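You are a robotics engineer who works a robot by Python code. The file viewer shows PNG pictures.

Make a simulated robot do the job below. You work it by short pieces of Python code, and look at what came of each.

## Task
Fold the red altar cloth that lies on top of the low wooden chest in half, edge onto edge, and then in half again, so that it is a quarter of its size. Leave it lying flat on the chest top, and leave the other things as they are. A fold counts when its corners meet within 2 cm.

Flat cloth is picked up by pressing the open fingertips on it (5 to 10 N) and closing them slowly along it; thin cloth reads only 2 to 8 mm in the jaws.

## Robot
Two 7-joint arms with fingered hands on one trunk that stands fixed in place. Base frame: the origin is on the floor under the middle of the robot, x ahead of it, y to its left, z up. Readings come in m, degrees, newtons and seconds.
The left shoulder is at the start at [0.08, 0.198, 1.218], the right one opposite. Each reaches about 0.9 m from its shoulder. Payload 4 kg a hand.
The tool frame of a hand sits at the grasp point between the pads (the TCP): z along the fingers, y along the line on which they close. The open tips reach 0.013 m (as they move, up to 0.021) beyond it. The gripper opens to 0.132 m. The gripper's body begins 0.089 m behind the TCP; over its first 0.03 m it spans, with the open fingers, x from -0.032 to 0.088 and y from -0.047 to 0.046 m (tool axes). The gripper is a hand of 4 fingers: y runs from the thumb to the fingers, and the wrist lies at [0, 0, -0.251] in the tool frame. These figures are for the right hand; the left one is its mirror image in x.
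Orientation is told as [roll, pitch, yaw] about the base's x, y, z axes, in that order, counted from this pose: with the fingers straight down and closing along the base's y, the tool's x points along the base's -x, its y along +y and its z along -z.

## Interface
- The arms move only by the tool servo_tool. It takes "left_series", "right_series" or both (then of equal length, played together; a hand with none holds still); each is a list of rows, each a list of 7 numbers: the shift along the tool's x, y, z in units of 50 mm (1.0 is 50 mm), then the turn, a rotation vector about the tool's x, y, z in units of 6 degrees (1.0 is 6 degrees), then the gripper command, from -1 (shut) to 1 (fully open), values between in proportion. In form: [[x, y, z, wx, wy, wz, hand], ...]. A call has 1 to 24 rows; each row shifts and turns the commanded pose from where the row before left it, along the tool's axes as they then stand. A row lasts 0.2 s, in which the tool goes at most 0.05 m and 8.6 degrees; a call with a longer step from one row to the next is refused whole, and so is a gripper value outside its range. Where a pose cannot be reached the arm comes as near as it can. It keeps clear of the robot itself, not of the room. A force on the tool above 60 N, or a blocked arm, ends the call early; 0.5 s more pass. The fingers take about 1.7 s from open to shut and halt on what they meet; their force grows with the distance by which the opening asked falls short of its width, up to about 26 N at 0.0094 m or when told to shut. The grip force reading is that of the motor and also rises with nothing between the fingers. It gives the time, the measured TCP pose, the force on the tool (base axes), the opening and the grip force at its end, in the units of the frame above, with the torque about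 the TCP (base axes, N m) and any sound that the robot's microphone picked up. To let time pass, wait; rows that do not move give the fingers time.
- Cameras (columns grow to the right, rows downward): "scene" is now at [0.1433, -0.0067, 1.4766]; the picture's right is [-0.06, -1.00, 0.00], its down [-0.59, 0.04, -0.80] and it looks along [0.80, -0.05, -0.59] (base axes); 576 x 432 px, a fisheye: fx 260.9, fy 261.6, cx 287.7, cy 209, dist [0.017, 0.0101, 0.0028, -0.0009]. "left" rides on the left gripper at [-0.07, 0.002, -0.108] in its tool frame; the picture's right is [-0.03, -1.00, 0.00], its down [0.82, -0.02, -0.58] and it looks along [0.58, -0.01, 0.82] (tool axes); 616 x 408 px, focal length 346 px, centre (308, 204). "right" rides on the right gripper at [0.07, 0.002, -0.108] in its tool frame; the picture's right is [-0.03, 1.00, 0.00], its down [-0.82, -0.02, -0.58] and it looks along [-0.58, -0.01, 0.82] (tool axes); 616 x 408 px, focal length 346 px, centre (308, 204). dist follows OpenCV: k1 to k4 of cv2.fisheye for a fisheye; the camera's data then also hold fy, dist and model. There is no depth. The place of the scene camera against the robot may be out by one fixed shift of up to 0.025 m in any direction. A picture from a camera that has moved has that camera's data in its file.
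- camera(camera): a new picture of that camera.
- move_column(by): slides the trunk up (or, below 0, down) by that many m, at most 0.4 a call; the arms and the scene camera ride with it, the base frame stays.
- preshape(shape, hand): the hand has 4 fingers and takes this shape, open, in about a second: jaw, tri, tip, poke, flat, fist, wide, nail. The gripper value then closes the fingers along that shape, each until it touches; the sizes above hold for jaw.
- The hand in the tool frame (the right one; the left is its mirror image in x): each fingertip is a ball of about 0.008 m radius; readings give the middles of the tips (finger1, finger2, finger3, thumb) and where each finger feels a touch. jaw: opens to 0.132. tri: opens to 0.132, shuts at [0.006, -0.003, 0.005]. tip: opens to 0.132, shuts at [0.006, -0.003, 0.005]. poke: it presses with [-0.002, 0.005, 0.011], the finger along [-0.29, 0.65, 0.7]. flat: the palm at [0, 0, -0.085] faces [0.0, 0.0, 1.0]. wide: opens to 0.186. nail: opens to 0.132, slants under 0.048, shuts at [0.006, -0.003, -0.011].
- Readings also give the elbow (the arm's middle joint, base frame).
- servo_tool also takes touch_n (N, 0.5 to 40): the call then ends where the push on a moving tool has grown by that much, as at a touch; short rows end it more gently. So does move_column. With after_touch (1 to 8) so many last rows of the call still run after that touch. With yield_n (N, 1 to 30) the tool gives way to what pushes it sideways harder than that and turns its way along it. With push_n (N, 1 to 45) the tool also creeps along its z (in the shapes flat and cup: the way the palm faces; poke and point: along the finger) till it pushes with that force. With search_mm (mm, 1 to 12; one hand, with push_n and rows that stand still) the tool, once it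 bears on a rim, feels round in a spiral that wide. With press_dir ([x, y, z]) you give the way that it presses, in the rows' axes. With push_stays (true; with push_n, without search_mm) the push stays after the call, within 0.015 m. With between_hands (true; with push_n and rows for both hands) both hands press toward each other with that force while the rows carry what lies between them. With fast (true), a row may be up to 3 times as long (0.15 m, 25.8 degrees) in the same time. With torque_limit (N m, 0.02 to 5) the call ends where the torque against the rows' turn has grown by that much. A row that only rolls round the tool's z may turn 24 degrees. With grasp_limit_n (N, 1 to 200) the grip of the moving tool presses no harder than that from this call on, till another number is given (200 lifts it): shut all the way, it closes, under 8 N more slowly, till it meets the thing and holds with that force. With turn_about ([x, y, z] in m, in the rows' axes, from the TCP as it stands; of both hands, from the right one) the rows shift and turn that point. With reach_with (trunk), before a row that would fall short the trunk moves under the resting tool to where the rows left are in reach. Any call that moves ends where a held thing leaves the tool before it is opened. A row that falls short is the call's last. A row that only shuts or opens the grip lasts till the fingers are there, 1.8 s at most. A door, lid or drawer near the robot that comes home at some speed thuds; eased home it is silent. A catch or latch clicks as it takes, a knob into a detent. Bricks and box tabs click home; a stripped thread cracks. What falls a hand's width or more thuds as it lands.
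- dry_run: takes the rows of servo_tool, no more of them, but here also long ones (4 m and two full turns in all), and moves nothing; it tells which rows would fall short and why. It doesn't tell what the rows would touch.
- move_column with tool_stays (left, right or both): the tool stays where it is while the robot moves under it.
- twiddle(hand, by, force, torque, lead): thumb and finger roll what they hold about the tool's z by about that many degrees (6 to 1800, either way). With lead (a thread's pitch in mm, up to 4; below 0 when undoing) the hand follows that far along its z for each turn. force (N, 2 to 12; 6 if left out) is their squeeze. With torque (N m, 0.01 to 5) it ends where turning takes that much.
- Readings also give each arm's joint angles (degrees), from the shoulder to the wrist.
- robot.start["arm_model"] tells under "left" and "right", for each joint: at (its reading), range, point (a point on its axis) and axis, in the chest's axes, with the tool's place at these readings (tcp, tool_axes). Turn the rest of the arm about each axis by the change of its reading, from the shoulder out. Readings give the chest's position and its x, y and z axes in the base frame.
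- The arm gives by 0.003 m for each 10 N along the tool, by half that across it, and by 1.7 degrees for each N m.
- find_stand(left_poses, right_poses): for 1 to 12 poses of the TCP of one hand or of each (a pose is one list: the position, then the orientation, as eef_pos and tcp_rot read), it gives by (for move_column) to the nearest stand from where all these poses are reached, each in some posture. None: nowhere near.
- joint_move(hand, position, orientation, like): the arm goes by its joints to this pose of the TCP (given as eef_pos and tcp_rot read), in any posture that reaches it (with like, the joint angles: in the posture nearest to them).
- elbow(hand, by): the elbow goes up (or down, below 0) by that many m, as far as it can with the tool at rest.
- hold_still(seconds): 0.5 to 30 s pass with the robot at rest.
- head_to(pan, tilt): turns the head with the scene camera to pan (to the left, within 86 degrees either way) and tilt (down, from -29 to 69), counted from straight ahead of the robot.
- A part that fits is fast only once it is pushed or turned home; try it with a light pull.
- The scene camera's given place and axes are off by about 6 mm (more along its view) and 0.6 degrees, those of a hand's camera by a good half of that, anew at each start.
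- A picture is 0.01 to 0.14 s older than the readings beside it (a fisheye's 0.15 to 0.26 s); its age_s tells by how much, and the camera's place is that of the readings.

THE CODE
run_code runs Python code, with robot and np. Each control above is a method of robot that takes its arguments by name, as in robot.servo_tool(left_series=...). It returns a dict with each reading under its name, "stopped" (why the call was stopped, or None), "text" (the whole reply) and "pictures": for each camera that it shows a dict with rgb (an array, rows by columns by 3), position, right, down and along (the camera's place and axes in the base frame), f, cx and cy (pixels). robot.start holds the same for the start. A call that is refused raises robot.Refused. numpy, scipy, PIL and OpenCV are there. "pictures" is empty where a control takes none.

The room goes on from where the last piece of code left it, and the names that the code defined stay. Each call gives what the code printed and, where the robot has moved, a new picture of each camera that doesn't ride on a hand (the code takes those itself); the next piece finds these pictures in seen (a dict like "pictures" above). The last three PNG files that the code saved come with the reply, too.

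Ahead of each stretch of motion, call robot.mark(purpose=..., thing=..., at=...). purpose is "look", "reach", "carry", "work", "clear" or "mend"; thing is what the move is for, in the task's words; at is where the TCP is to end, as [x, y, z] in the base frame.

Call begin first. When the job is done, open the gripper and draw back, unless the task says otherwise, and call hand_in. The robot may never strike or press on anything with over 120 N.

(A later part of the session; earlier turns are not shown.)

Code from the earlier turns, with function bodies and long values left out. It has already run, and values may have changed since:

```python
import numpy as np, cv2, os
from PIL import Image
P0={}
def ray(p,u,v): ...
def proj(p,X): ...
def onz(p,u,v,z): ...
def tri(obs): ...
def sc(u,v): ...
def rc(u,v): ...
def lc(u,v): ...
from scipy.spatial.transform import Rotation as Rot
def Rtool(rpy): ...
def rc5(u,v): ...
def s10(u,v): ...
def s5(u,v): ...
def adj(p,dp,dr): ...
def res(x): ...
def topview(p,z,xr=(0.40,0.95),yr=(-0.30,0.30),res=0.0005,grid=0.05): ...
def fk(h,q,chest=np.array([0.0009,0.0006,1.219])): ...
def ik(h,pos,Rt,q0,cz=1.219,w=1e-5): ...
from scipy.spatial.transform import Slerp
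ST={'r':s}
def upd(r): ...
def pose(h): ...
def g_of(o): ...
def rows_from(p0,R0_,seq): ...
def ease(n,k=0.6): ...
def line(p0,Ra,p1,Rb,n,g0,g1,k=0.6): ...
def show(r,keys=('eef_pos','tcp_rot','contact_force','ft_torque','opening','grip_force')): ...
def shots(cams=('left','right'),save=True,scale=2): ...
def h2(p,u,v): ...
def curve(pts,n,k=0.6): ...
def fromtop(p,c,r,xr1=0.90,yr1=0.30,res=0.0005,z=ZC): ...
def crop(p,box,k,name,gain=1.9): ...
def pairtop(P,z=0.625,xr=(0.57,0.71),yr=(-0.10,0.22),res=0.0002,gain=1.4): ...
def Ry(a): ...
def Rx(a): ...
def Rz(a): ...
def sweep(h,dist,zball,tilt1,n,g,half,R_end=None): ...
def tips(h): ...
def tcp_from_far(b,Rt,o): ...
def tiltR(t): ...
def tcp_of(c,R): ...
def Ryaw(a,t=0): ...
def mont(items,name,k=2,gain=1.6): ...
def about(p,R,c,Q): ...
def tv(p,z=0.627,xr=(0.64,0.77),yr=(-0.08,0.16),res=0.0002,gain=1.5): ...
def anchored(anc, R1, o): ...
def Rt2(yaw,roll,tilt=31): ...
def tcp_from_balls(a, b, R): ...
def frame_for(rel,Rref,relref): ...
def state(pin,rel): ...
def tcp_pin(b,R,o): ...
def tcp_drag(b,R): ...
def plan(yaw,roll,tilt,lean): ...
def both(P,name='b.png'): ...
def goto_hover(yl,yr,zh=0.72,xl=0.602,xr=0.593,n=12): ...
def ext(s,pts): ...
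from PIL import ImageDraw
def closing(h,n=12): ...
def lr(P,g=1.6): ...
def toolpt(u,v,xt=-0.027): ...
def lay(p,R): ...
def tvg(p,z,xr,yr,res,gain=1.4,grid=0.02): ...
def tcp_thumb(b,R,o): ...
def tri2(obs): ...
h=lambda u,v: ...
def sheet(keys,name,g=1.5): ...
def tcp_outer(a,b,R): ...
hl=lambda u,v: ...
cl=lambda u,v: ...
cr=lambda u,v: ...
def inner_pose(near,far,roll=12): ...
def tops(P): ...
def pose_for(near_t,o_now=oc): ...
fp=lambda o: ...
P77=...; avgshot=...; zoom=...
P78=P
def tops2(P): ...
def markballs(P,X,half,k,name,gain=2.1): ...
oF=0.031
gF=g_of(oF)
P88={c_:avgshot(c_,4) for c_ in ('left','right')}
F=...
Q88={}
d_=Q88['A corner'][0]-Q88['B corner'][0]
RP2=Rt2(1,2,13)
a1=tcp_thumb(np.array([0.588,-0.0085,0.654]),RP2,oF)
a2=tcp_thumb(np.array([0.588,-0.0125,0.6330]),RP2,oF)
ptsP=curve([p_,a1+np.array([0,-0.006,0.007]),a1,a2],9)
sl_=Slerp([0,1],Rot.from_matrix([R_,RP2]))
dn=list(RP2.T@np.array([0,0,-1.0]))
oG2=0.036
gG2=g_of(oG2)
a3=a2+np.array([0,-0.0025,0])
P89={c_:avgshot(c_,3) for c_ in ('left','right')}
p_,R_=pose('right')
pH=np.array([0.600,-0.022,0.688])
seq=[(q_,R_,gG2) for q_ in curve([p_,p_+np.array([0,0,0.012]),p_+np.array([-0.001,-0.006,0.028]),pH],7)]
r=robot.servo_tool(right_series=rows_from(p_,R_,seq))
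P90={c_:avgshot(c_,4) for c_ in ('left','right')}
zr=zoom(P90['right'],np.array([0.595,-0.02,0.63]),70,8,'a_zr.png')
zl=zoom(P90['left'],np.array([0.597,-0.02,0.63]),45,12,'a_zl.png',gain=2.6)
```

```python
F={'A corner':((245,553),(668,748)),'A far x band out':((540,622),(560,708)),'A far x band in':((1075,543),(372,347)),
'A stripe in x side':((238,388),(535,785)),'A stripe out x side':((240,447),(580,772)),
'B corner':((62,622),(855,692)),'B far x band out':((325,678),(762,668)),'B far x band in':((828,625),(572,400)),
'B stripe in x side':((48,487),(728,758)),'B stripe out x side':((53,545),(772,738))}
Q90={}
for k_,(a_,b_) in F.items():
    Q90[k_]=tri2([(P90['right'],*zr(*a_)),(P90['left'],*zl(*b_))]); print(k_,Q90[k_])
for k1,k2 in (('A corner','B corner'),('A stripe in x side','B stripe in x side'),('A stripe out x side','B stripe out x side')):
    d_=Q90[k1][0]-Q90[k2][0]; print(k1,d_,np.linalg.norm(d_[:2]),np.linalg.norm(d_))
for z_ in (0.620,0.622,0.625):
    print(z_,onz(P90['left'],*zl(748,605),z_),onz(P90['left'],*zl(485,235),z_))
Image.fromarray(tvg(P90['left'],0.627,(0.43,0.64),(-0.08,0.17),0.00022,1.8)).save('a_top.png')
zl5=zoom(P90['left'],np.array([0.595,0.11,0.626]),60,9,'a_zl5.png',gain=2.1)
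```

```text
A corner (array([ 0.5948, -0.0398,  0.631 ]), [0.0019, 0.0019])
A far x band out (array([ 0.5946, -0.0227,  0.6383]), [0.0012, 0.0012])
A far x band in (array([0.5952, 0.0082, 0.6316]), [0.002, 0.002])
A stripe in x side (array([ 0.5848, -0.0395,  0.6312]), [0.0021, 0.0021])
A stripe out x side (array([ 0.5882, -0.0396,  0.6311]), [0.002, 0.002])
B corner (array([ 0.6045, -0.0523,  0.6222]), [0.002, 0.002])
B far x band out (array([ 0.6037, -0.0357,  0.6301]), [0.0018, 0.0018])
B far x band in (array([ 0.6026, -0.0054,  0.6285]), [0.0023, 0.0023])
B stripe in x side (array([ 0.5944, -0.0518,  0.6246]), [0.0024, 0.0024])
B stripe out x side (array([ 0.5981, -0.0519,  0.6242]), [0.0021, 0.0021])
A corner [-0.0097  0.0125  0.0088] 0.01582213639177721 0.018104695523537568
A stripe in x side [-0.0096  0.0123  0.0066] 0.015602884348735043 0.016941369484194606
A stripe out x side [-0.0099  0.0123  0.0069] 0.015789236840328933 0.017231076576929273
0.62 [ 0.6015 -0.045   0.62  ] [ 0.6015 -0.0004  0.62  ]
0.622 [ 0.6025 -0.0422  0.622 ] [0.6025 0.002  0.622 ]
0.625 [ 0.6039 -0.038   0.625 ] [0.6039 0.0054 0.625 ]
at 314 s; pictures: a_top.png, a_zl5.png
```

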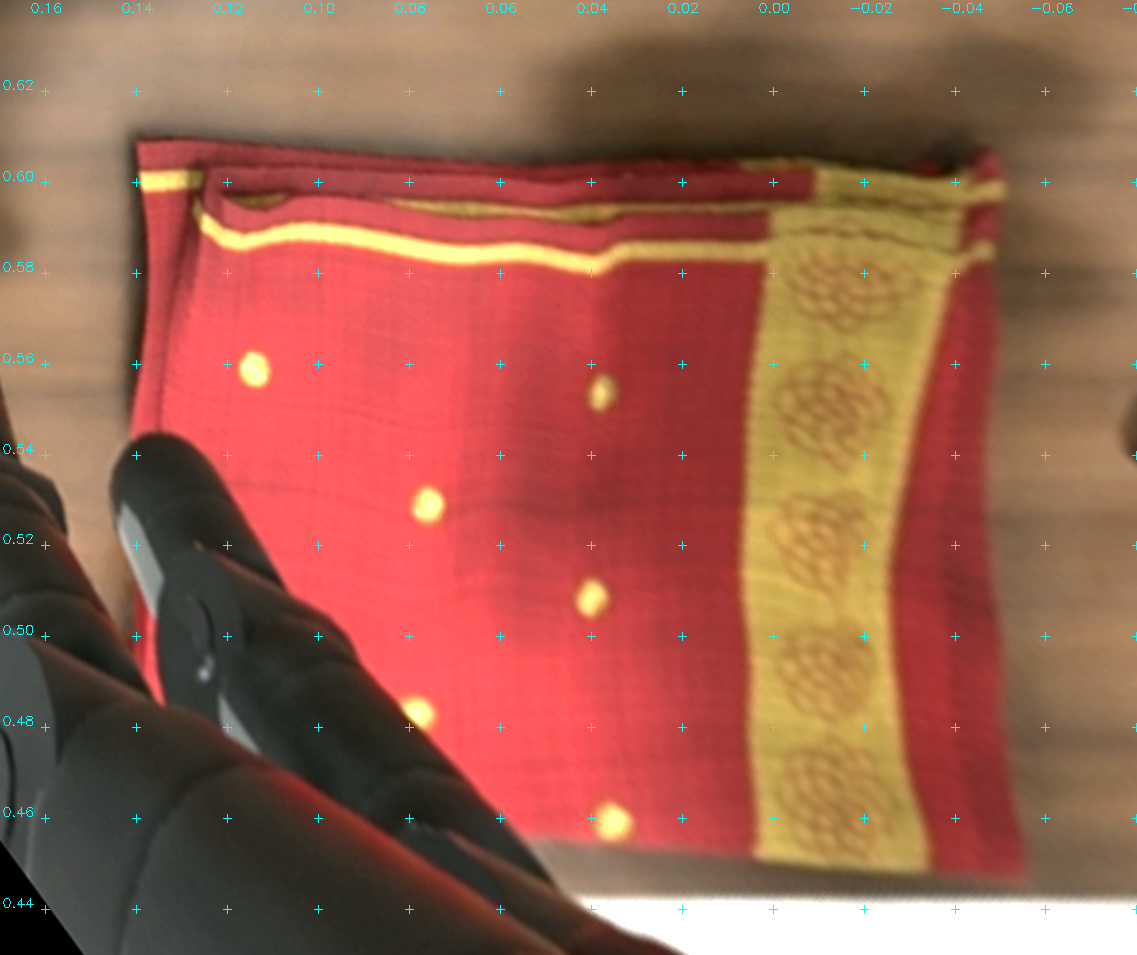

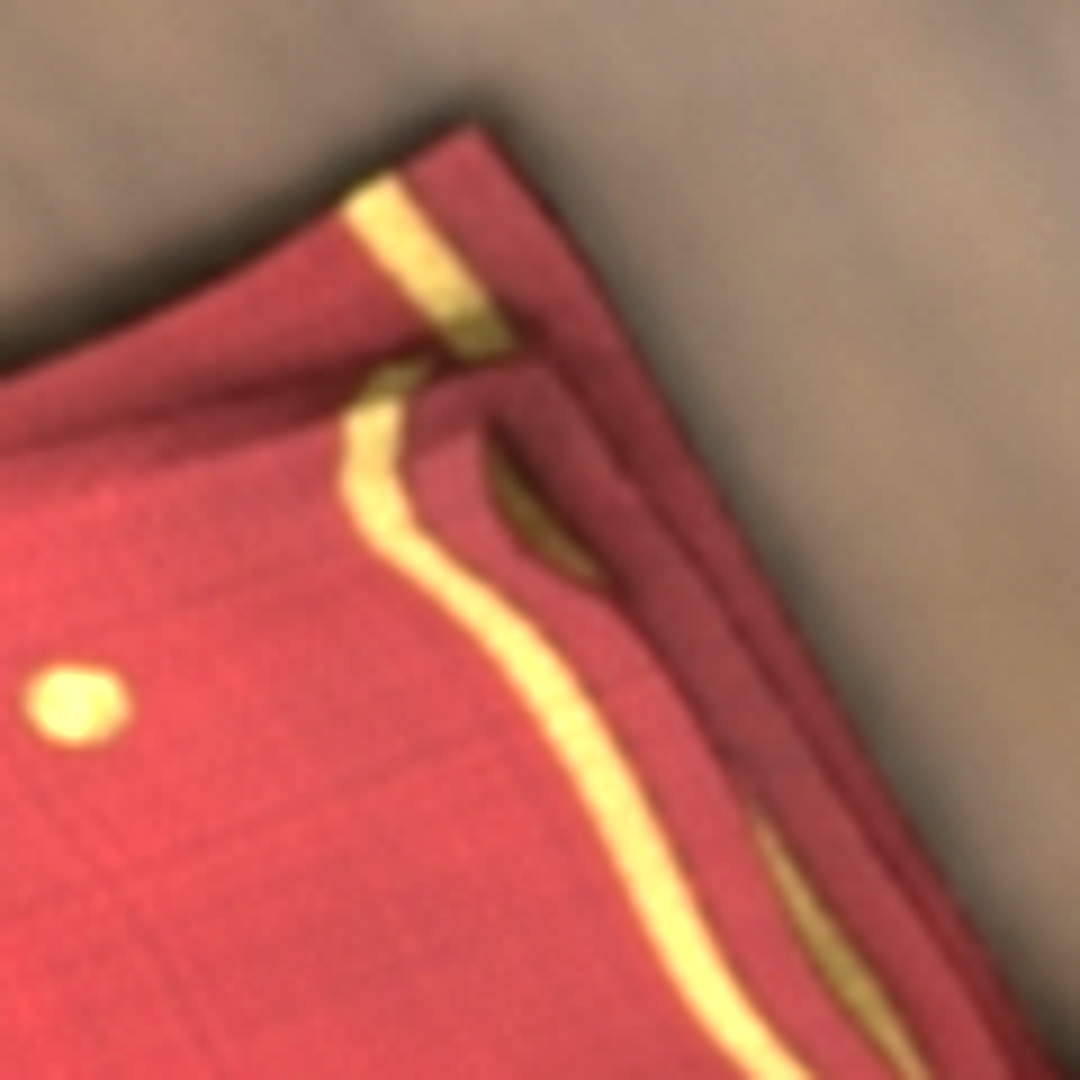

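```python
K0=np.array([0.603,0.133,0.627])
ims=[];lab=[]
for n_ in range(68,91):
    P_=globals().get('P%d'%n_)
    if not isinstance(P_,dict): continue
    for c_ in ('left','right'):
        if c_ in P_:
            uv_=np.ravel(proj(P_[c_],K0)); 
            vis=(0<uv_[0]<616 and 0<uv_[1]<408)
            if vis: print(n_,c_,np.round(P_[c_]['position'],3),np.round(uv_))
```

```text
68 left [0.409 0.184 0.719] [439.  67.]
68 right [ 0.384 -0.082  0.731] [232. 258.]
69 left [0.409 0.184 0.719] [439.  67.]
70 left [0.384 0.185 0.734] [437.  58.]
71 left [0.675 0.193 0.791] [237. 157.]
72 left [0.538 0.185 0.792] [403. 205.]
72 right [ 0.389 -0.002  0.764] [464. 137.]
73 left [0.54  0.186 0.762] [411. 231.]
73 right [ 0.393 -0.003  0.727] [496. 171.]
74 left [0.539 0.186 0.759] [407. 234.]
74 right [ 0.39  -0.002  0.723] [498. 178.]
75 left [0.537 0.187 0.761] [421. 229.]
75 right [ 0.393 -0.002  0.723] [500. 177.]
76 left [0.547 0.196 0.767] [459. 235.]
76 right [ 0.393 -0.002  0.723] [499. 177.]
77 left [0.689 0.203 0.794] [232. 177.]
78 left [0.644 0.084 0.786] [189. 145.]
79 left [0.643 0.086 0.762] [175. 158.]
80 left [0.644 0.08  0.762] [155. 160.]
81 left [0.644 0.056 0.779] [117. 143.]
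82 left [0.644 0.053 0.761] [ 89. 153.]
83 left [0.645 0.048 0.76 ] [ 77. 155.]
84 left [0.687 0.203 0.794] [231. 178.]
85 left [0.687 0.203 0.794] [232. 178.]
86 left [0.686 0.202 0.796] [233. 173.]
87 left [0.686 0.202 0.796] [233. 174.]
88 left [0.686 0.202 0.796] [232. 174.]
89 left [0.686 0.203 0.796] [233. 174.]
89 right [0.512 0.007 0.73 ] [612. 152.]
90 left [0.686 0.202 0.796] [232. 174.]
at 314 s; pictures: none, as the robot has not moved
```

```python
ZZ={}
tiles=[]
for n_ in (77,78,83,84):
    P_=globals()['P%d'%n_]['left']
    ZZ[n_]=zoom(P_,K0,50,6,'t.png',gain=2.0); im_=Image.open('t.png').convert('RGB'); ImageDraw.Draw(im_).text((5,5),str(n_),fill=(255,255,255)); tiles.append(np.array(im_))
print([t_.shape for t_ in tiles])
Image.fromarray(np.vstack([np.hstack(tiles[:2]),np.hstack(tiles[2:])])).save('a_k.png')
os.remove('t.png')
```

```text
[(600, 600, 3), (600, 600, 3), (600, 600, 3), (600, 600, 3)]
at 314 s; pictures: a_k.png
```

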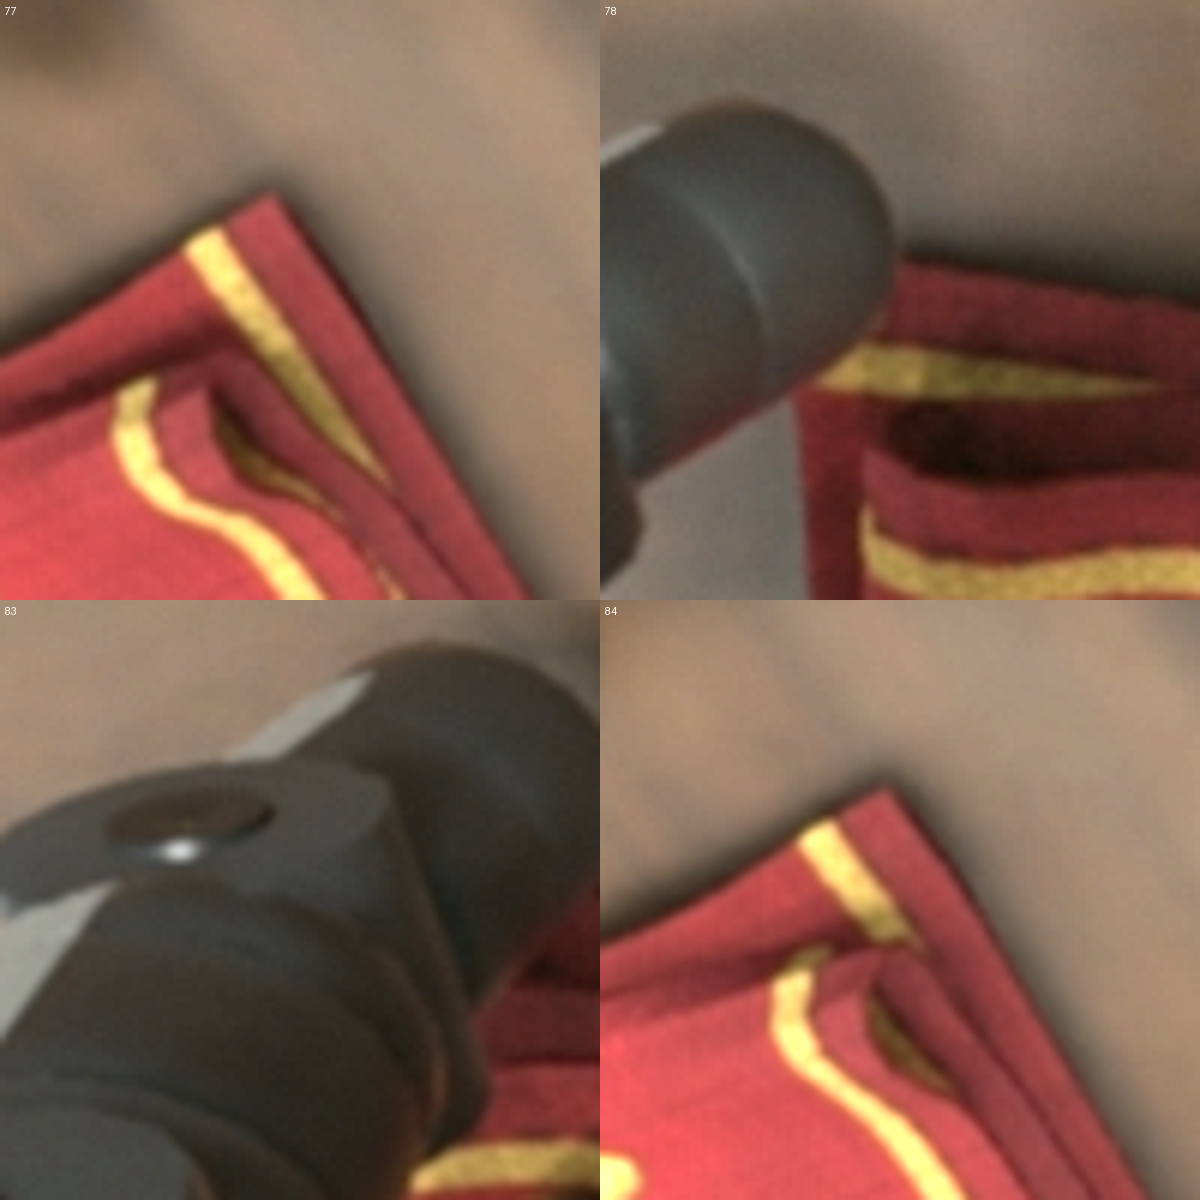

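```python
pl_,Rl_=pose('left'); pr_,Rr2=pose('right')
eL=np.array([0.49,0.26,0.79]); eR=np.array([0.49,-0.17,0.79]); RN=Rtool([0,0,0])
N=14
def retreat(p0,Ra,mid,p1,Rb,g0_):
    P_=curve([p0,mid,p1],N); s_=Slerp([0,1],Rot.from_matrix([Ra,Rb])); e_=ease(N)
    return [(q_,s_(min(1,max(0,t_))).as_matrix(),g0_+(1-g0_)*min(1,1.5*t_)) for q_,t_ in zip(P_,e_)]
sL_=retreat(pl_,Rl_,pl_+np.array([-0.04,0.035,0.05]),eL,RN,1.0)
sR_=retreat(pr_,Rr2,pr_+np.array([-0.025,-0.04,0.05]),eR,RN,gG2)
rl_=rows_from(pl_,Rl_,sL_); rr2=rows_from(pr_,Rr2,sR_)
dr_=robot.dry_run(left_series=rl_,right_series=rr2); print(dr_['text'][:600])
print(np.abs(np.array(rl_)).max(0),np.abs(np.array(rr2)).max(0))
```

```text
every row is in reach
left fingertips at the last pose, as now bent (base frame): [[0.506, 0.33, 0.783], [0.47, 0.33, 0.782], [0.47, 0.188, 0.782], [0.507, 0.188, 0.783]]
right fingertips at the last pose, as now bent (base frame): [[0.472, -0.142, 0.785], [0.508, -0.142, 0.784], [0.508, -0.194, 0.783], [0.472, -0.195, 0.783]]
[0.2462 0.3529 0.2358 0.0039 0.0061 0.9565 1.    ] [0.2138 0.2701 0.2594 0.0317 0.2062 0.0128 1.    ]
at 314 s; pictures: scene
```

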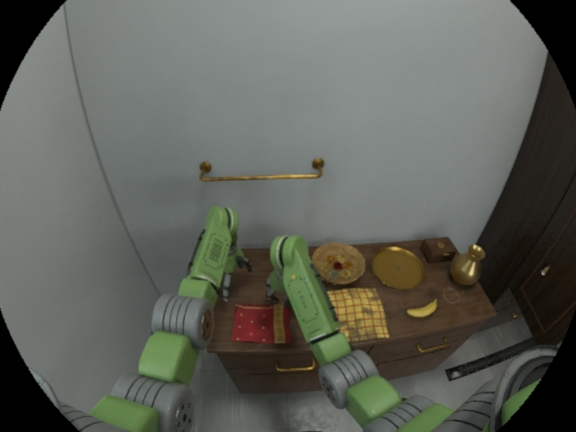

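```python
sp=seen['scene']
for uv_ in ((85,115),(120,190),(150,243)):
    o_=np.array(sp['position']); X_=onz(sp,*uv_,0.0); d_=X_-o_
    try:
        rr3=ray(sp,*uv_); rr3=np.array(rr3[1] if isinstance(rr3,tuple) else rr3)
    except Exception as e_: rr3=d_
    print(uv_, o_+rr3*(0.89-o_[0])/rr3[0])
for k_ in robot.start:
    if 'elbow' in k_ or 'eef' in k_ or 'tcp_rot' in k_: print(k_,robot.start[k_],ST['r'].get(k_))
```

```text
(85, 115) [0.89   0.6108 1.2205]
(120, 190) [0.89   0.5655 0.9243]
(150, 243) [0.89   0.5265 0.6587]
left_eef_pos [0.4229, 0.1779, 0.8086] [0.655, 0.1415, 0.6873]
left_tcp_rot [0.0, 0.0, 0.0] [0.4, 0.2, 62.1]
left_elbow [0.1319, 0.1931, 0.9601] [0.3492, 0.1723, 0.9557]
right_eef_pos [0.3108, -0.072, 0.8674] [0.6003, -0.0253, 0.687]
right_tcp_rot [0.0, 0.0, 0.0] [2.0, -13.4, 0.6]
right_elbow [0.0555, -0.2113, 1.0076] [0.2622, -0.1369, 0.8537]
at 314 s; pictures: none, as the robot has not moved
```

```python
robot.mark(purpose='clear',thing='folded red altar cloth',at=[float(v) for v in eR])
r=robot.servo_tool(left_series=rl_,right_series=rr2); upd(r); show(r)
P91={c_:avgshot(c_,4) for c_ in ('left','right','scene')}
lr(P91)
zl6=zoom(P91['left'],K0,30,18,'a_k.png',gain=2.0)
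a_=Image.fromarray(P0['scene']['rgb'] if isinstance(P0,dict) and 'scene' in P0 else robot.start['pictures']['scene']['rgb']).crop((190,220,510,370)).resize((1280,600),Image.BICUBIC)
b_=Image.fromarray(P91['scene']['rgb']).crop((190,220,510,370)).resize((1280,600),Image.BICUBIC)
Image.fromarray(np.vstack([np.array(a_),np.array(b_)])).save('a_sc.png')
```

```text
t 317.7 stopped None chest [0.0021, 0.0005, 1.1092]
left eef_pos=[0.488, 0.2605, 0.7879] tcp_rot=[-0.2, -0.2, -0.1] contact_force=[-0.1, -0.4, 0.2] ft_torque=[0.0, 0.02, 0.0] opening=0.1314 grip_force=0.1
right eef_pos=[0.4909, -0.1689, 0.7914] tcp_rot=[0.2, 0.0, -0.1] contact_force=[-1.0, -0.3, -0.9] ft_torque=[0.01, -0.01, 0.0] opening=0.1294 grip_force=0.2
at 318 s; pictures: scene, lr.png, a_k.png, a_sc.png
```

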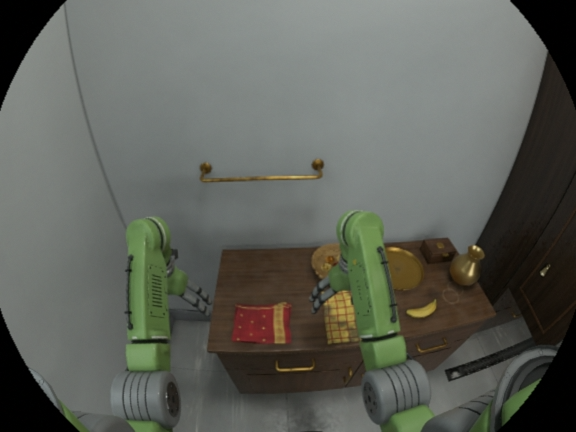

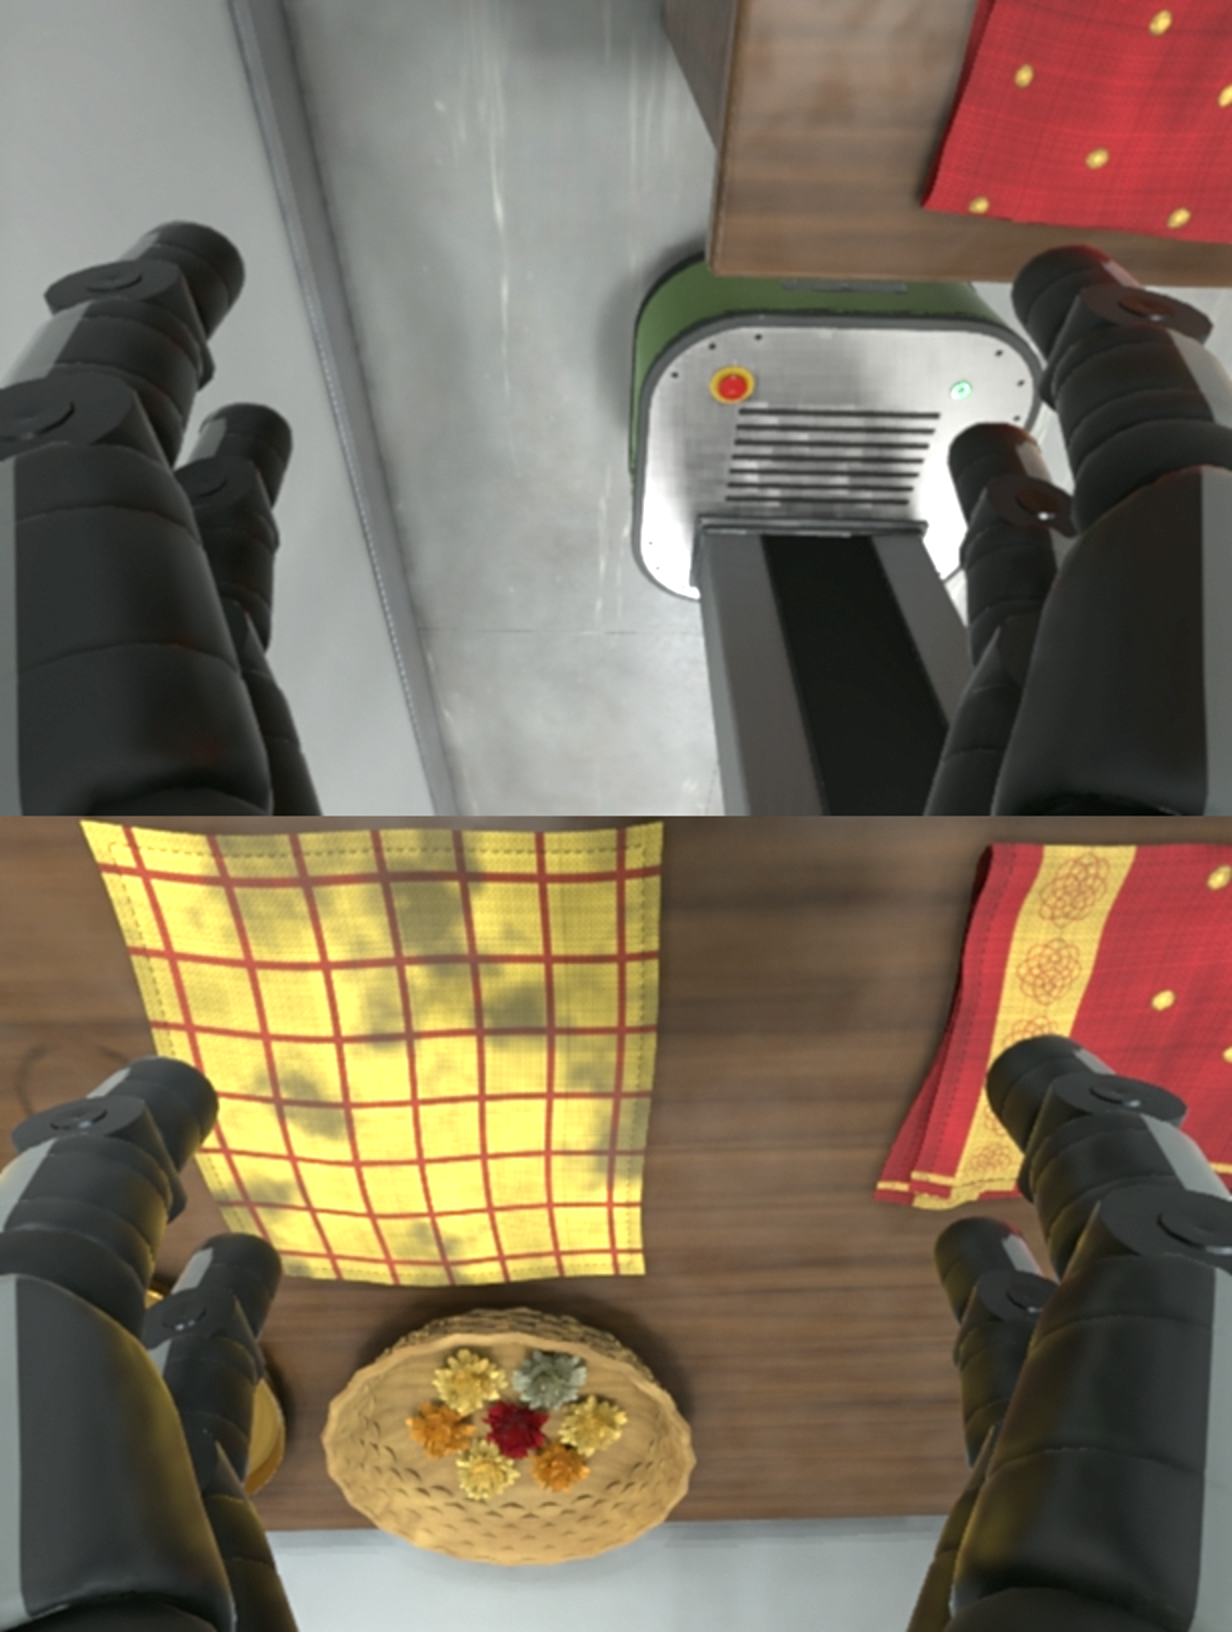

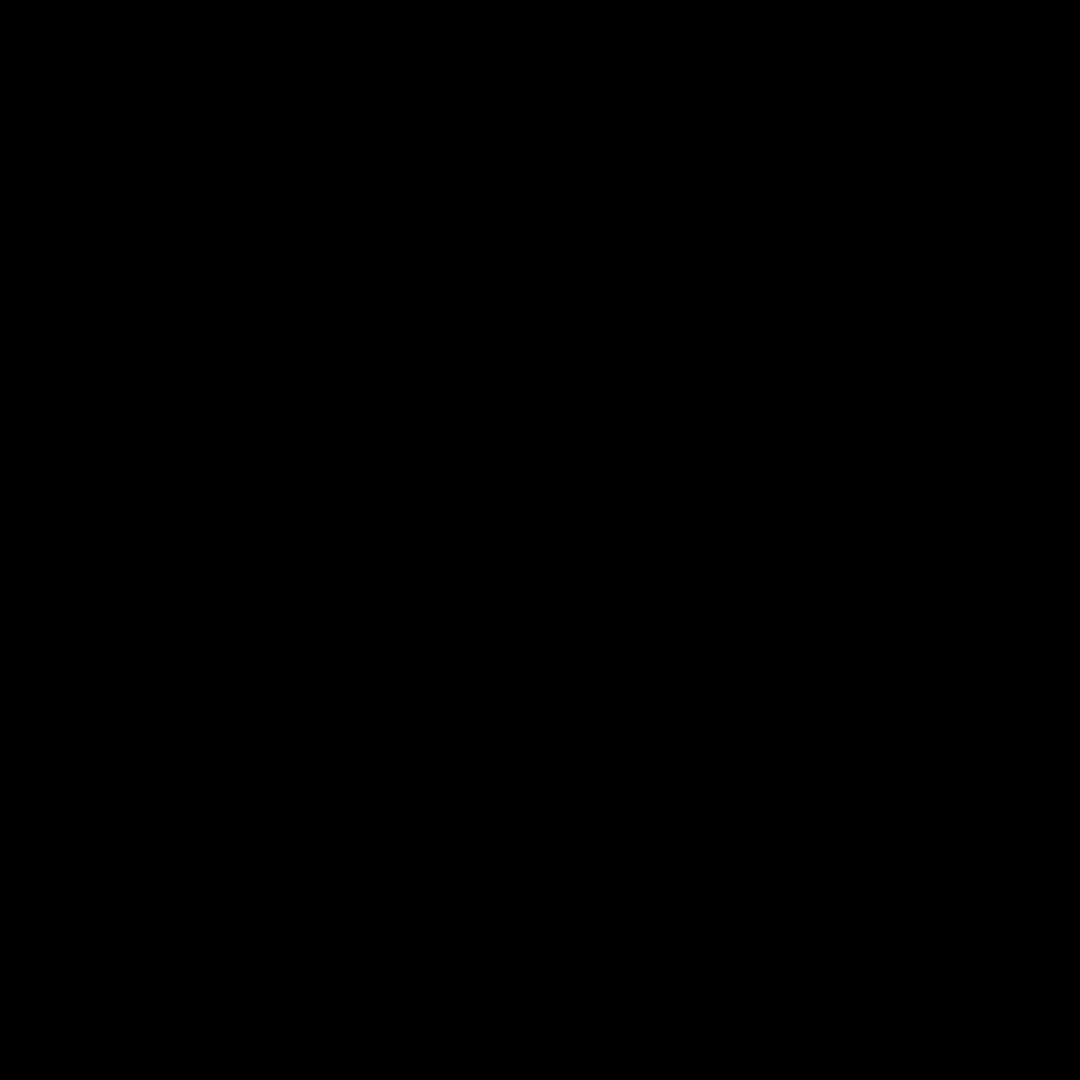

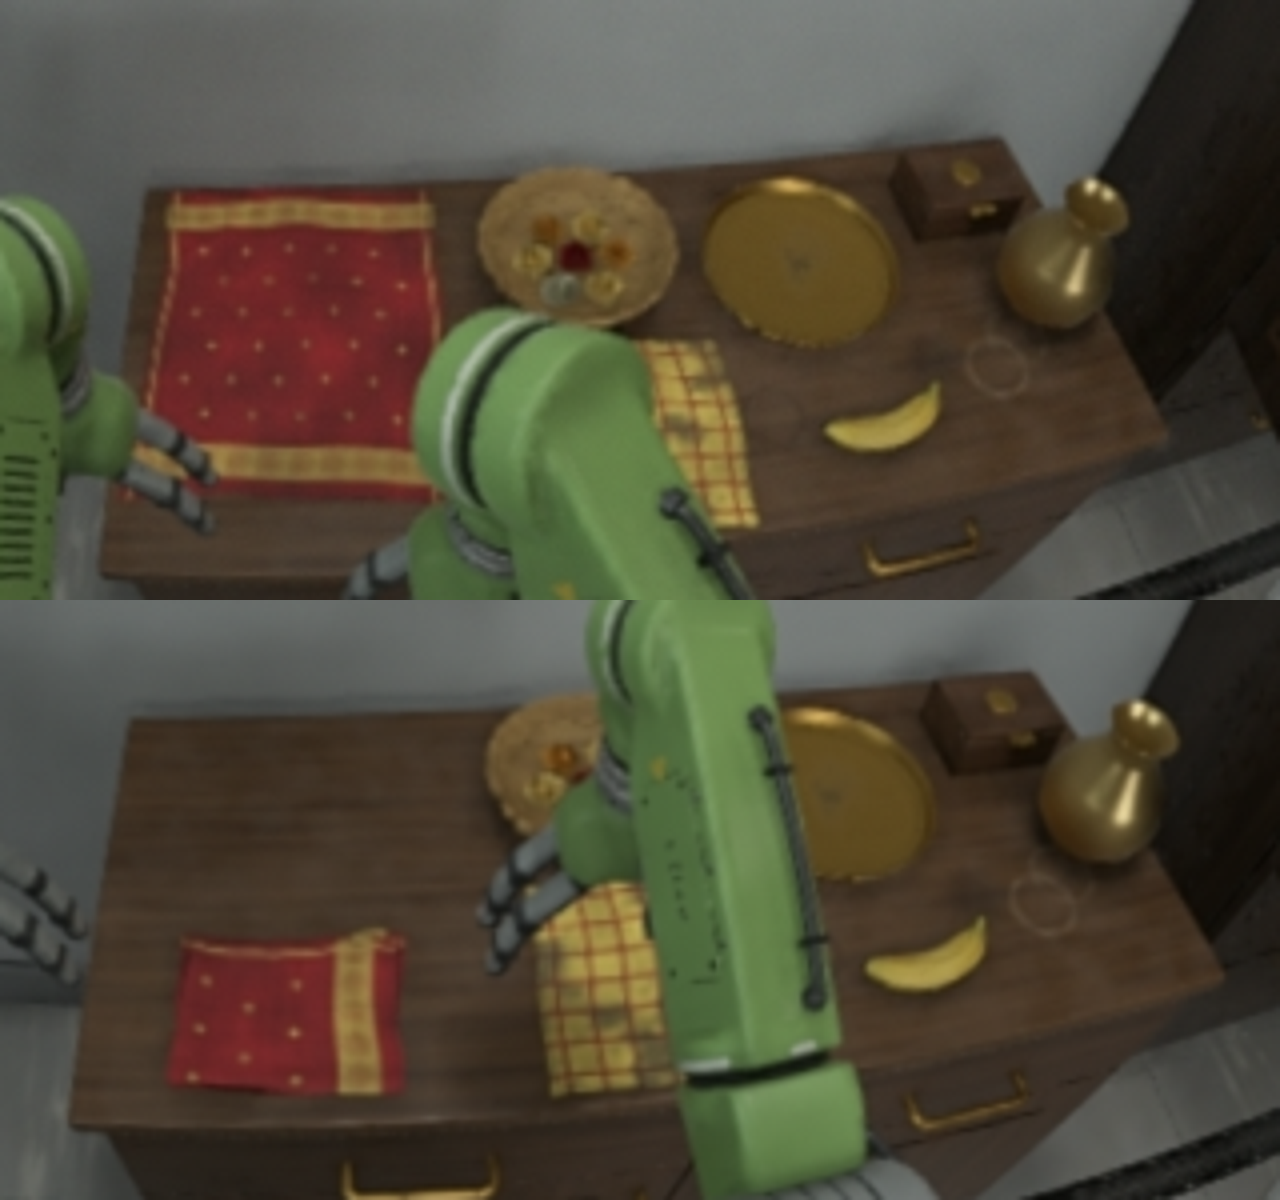

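```python
r=robot.hold_still(seconds=2); upd(r)
P92={'right':avgshot('right',6)}
zz=zoom(P92['right'],np.array([0.598,-0.04,0.627]),30,18,'a_end.png',gain=1.4)
im_=Image.open('a_end.png').convert('RGB'); d_=ImageDraw.Draw(im_)
u0,v0=zz(0,0); u1,v1=zz(100,100); sc_=100/(u1-u0)
for k_ in ('A corner','B corner','A far x band out','B far x band out','A stripe in x side','B stripe in x side'):
    uv_=np.ravel(proj(P92['right'],Q90[k_][0])); x_,y_=(uv_[0]-u0)*sc_,(uv_[1]-v0)*sc_
    d_.ellipse([x_-5,y_-5,x_+5,y_+5],fill=(0,255,255))
im_.save('a_end.png')
L77,L78=P77['left'],P78['left']
for nm_,a_,b_ in (('upper apex',(205,385),(265,452)),('upper low end',(228,350),(285,402)),('upper stripe apex',(125,400),(265,535)),('lower stripe at crease (inner)',(186,247),(200,385))):
    print(nm_,tri2([(L77,*ZZ[77](*a_)),(L78,*ZZ[78](*b_))]))
```

```text
upper apex (array([0.5938, 0.1334, 0.6357]), [0.0001, 0.0001])
upper low end (array([0.5959, 0.1336, 0.631 ]), [0.0004, 0.0004])
upper stripe apex (array([0.5859, 0.1346, 0.634 ]), [0.0006, 0.0006])
lower stripe at crease (inner) (array([0.595 , 0.1421, 0.6247]), [0.0001, 0.0001])
at 320 s; pictures: scene, a_end.png
```

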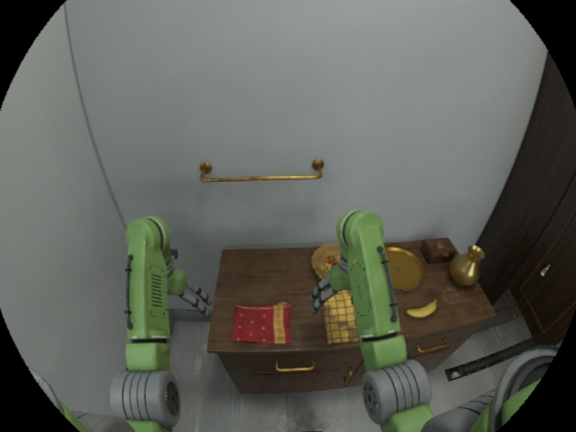

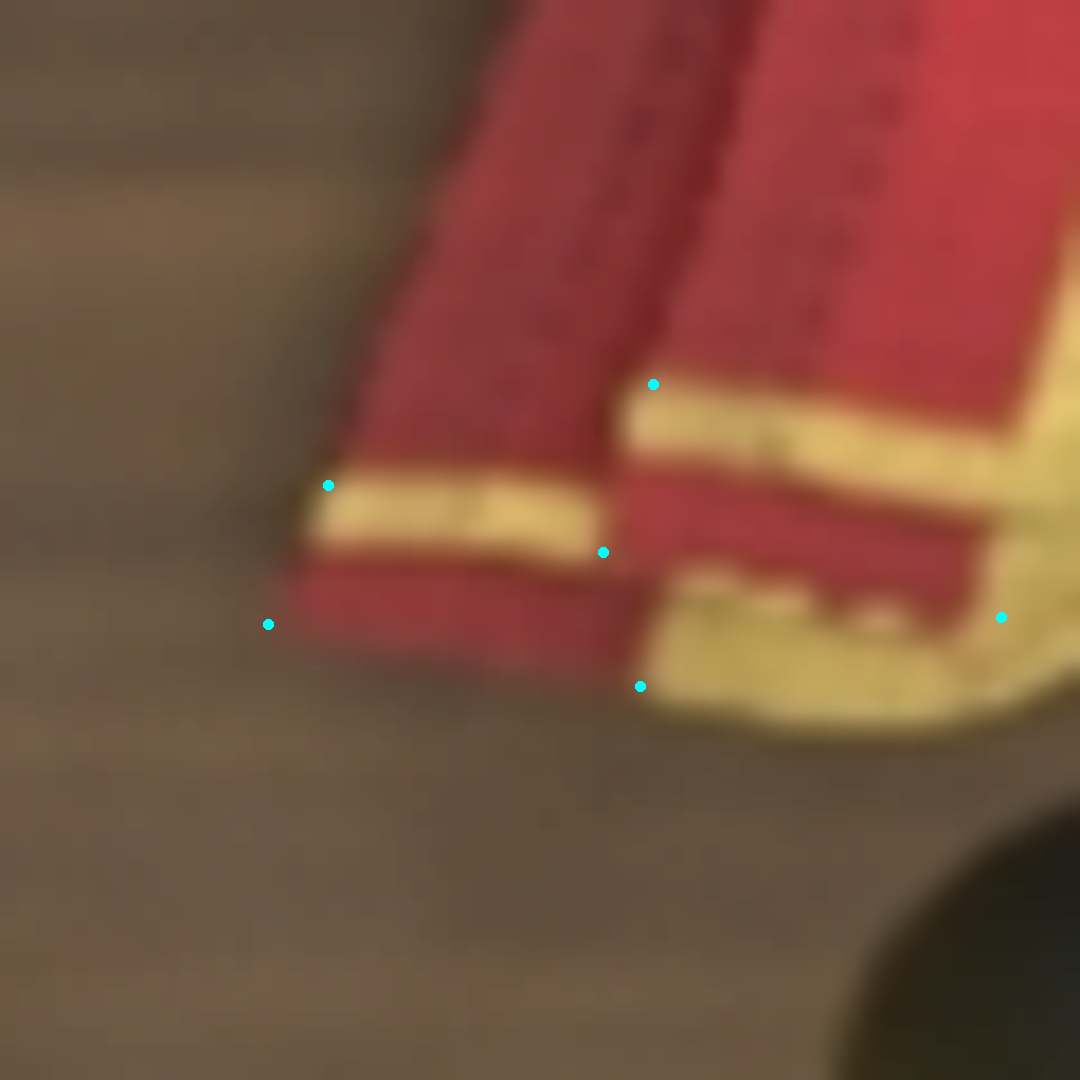

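Request:
hand_in()

```text
Handed in.
```

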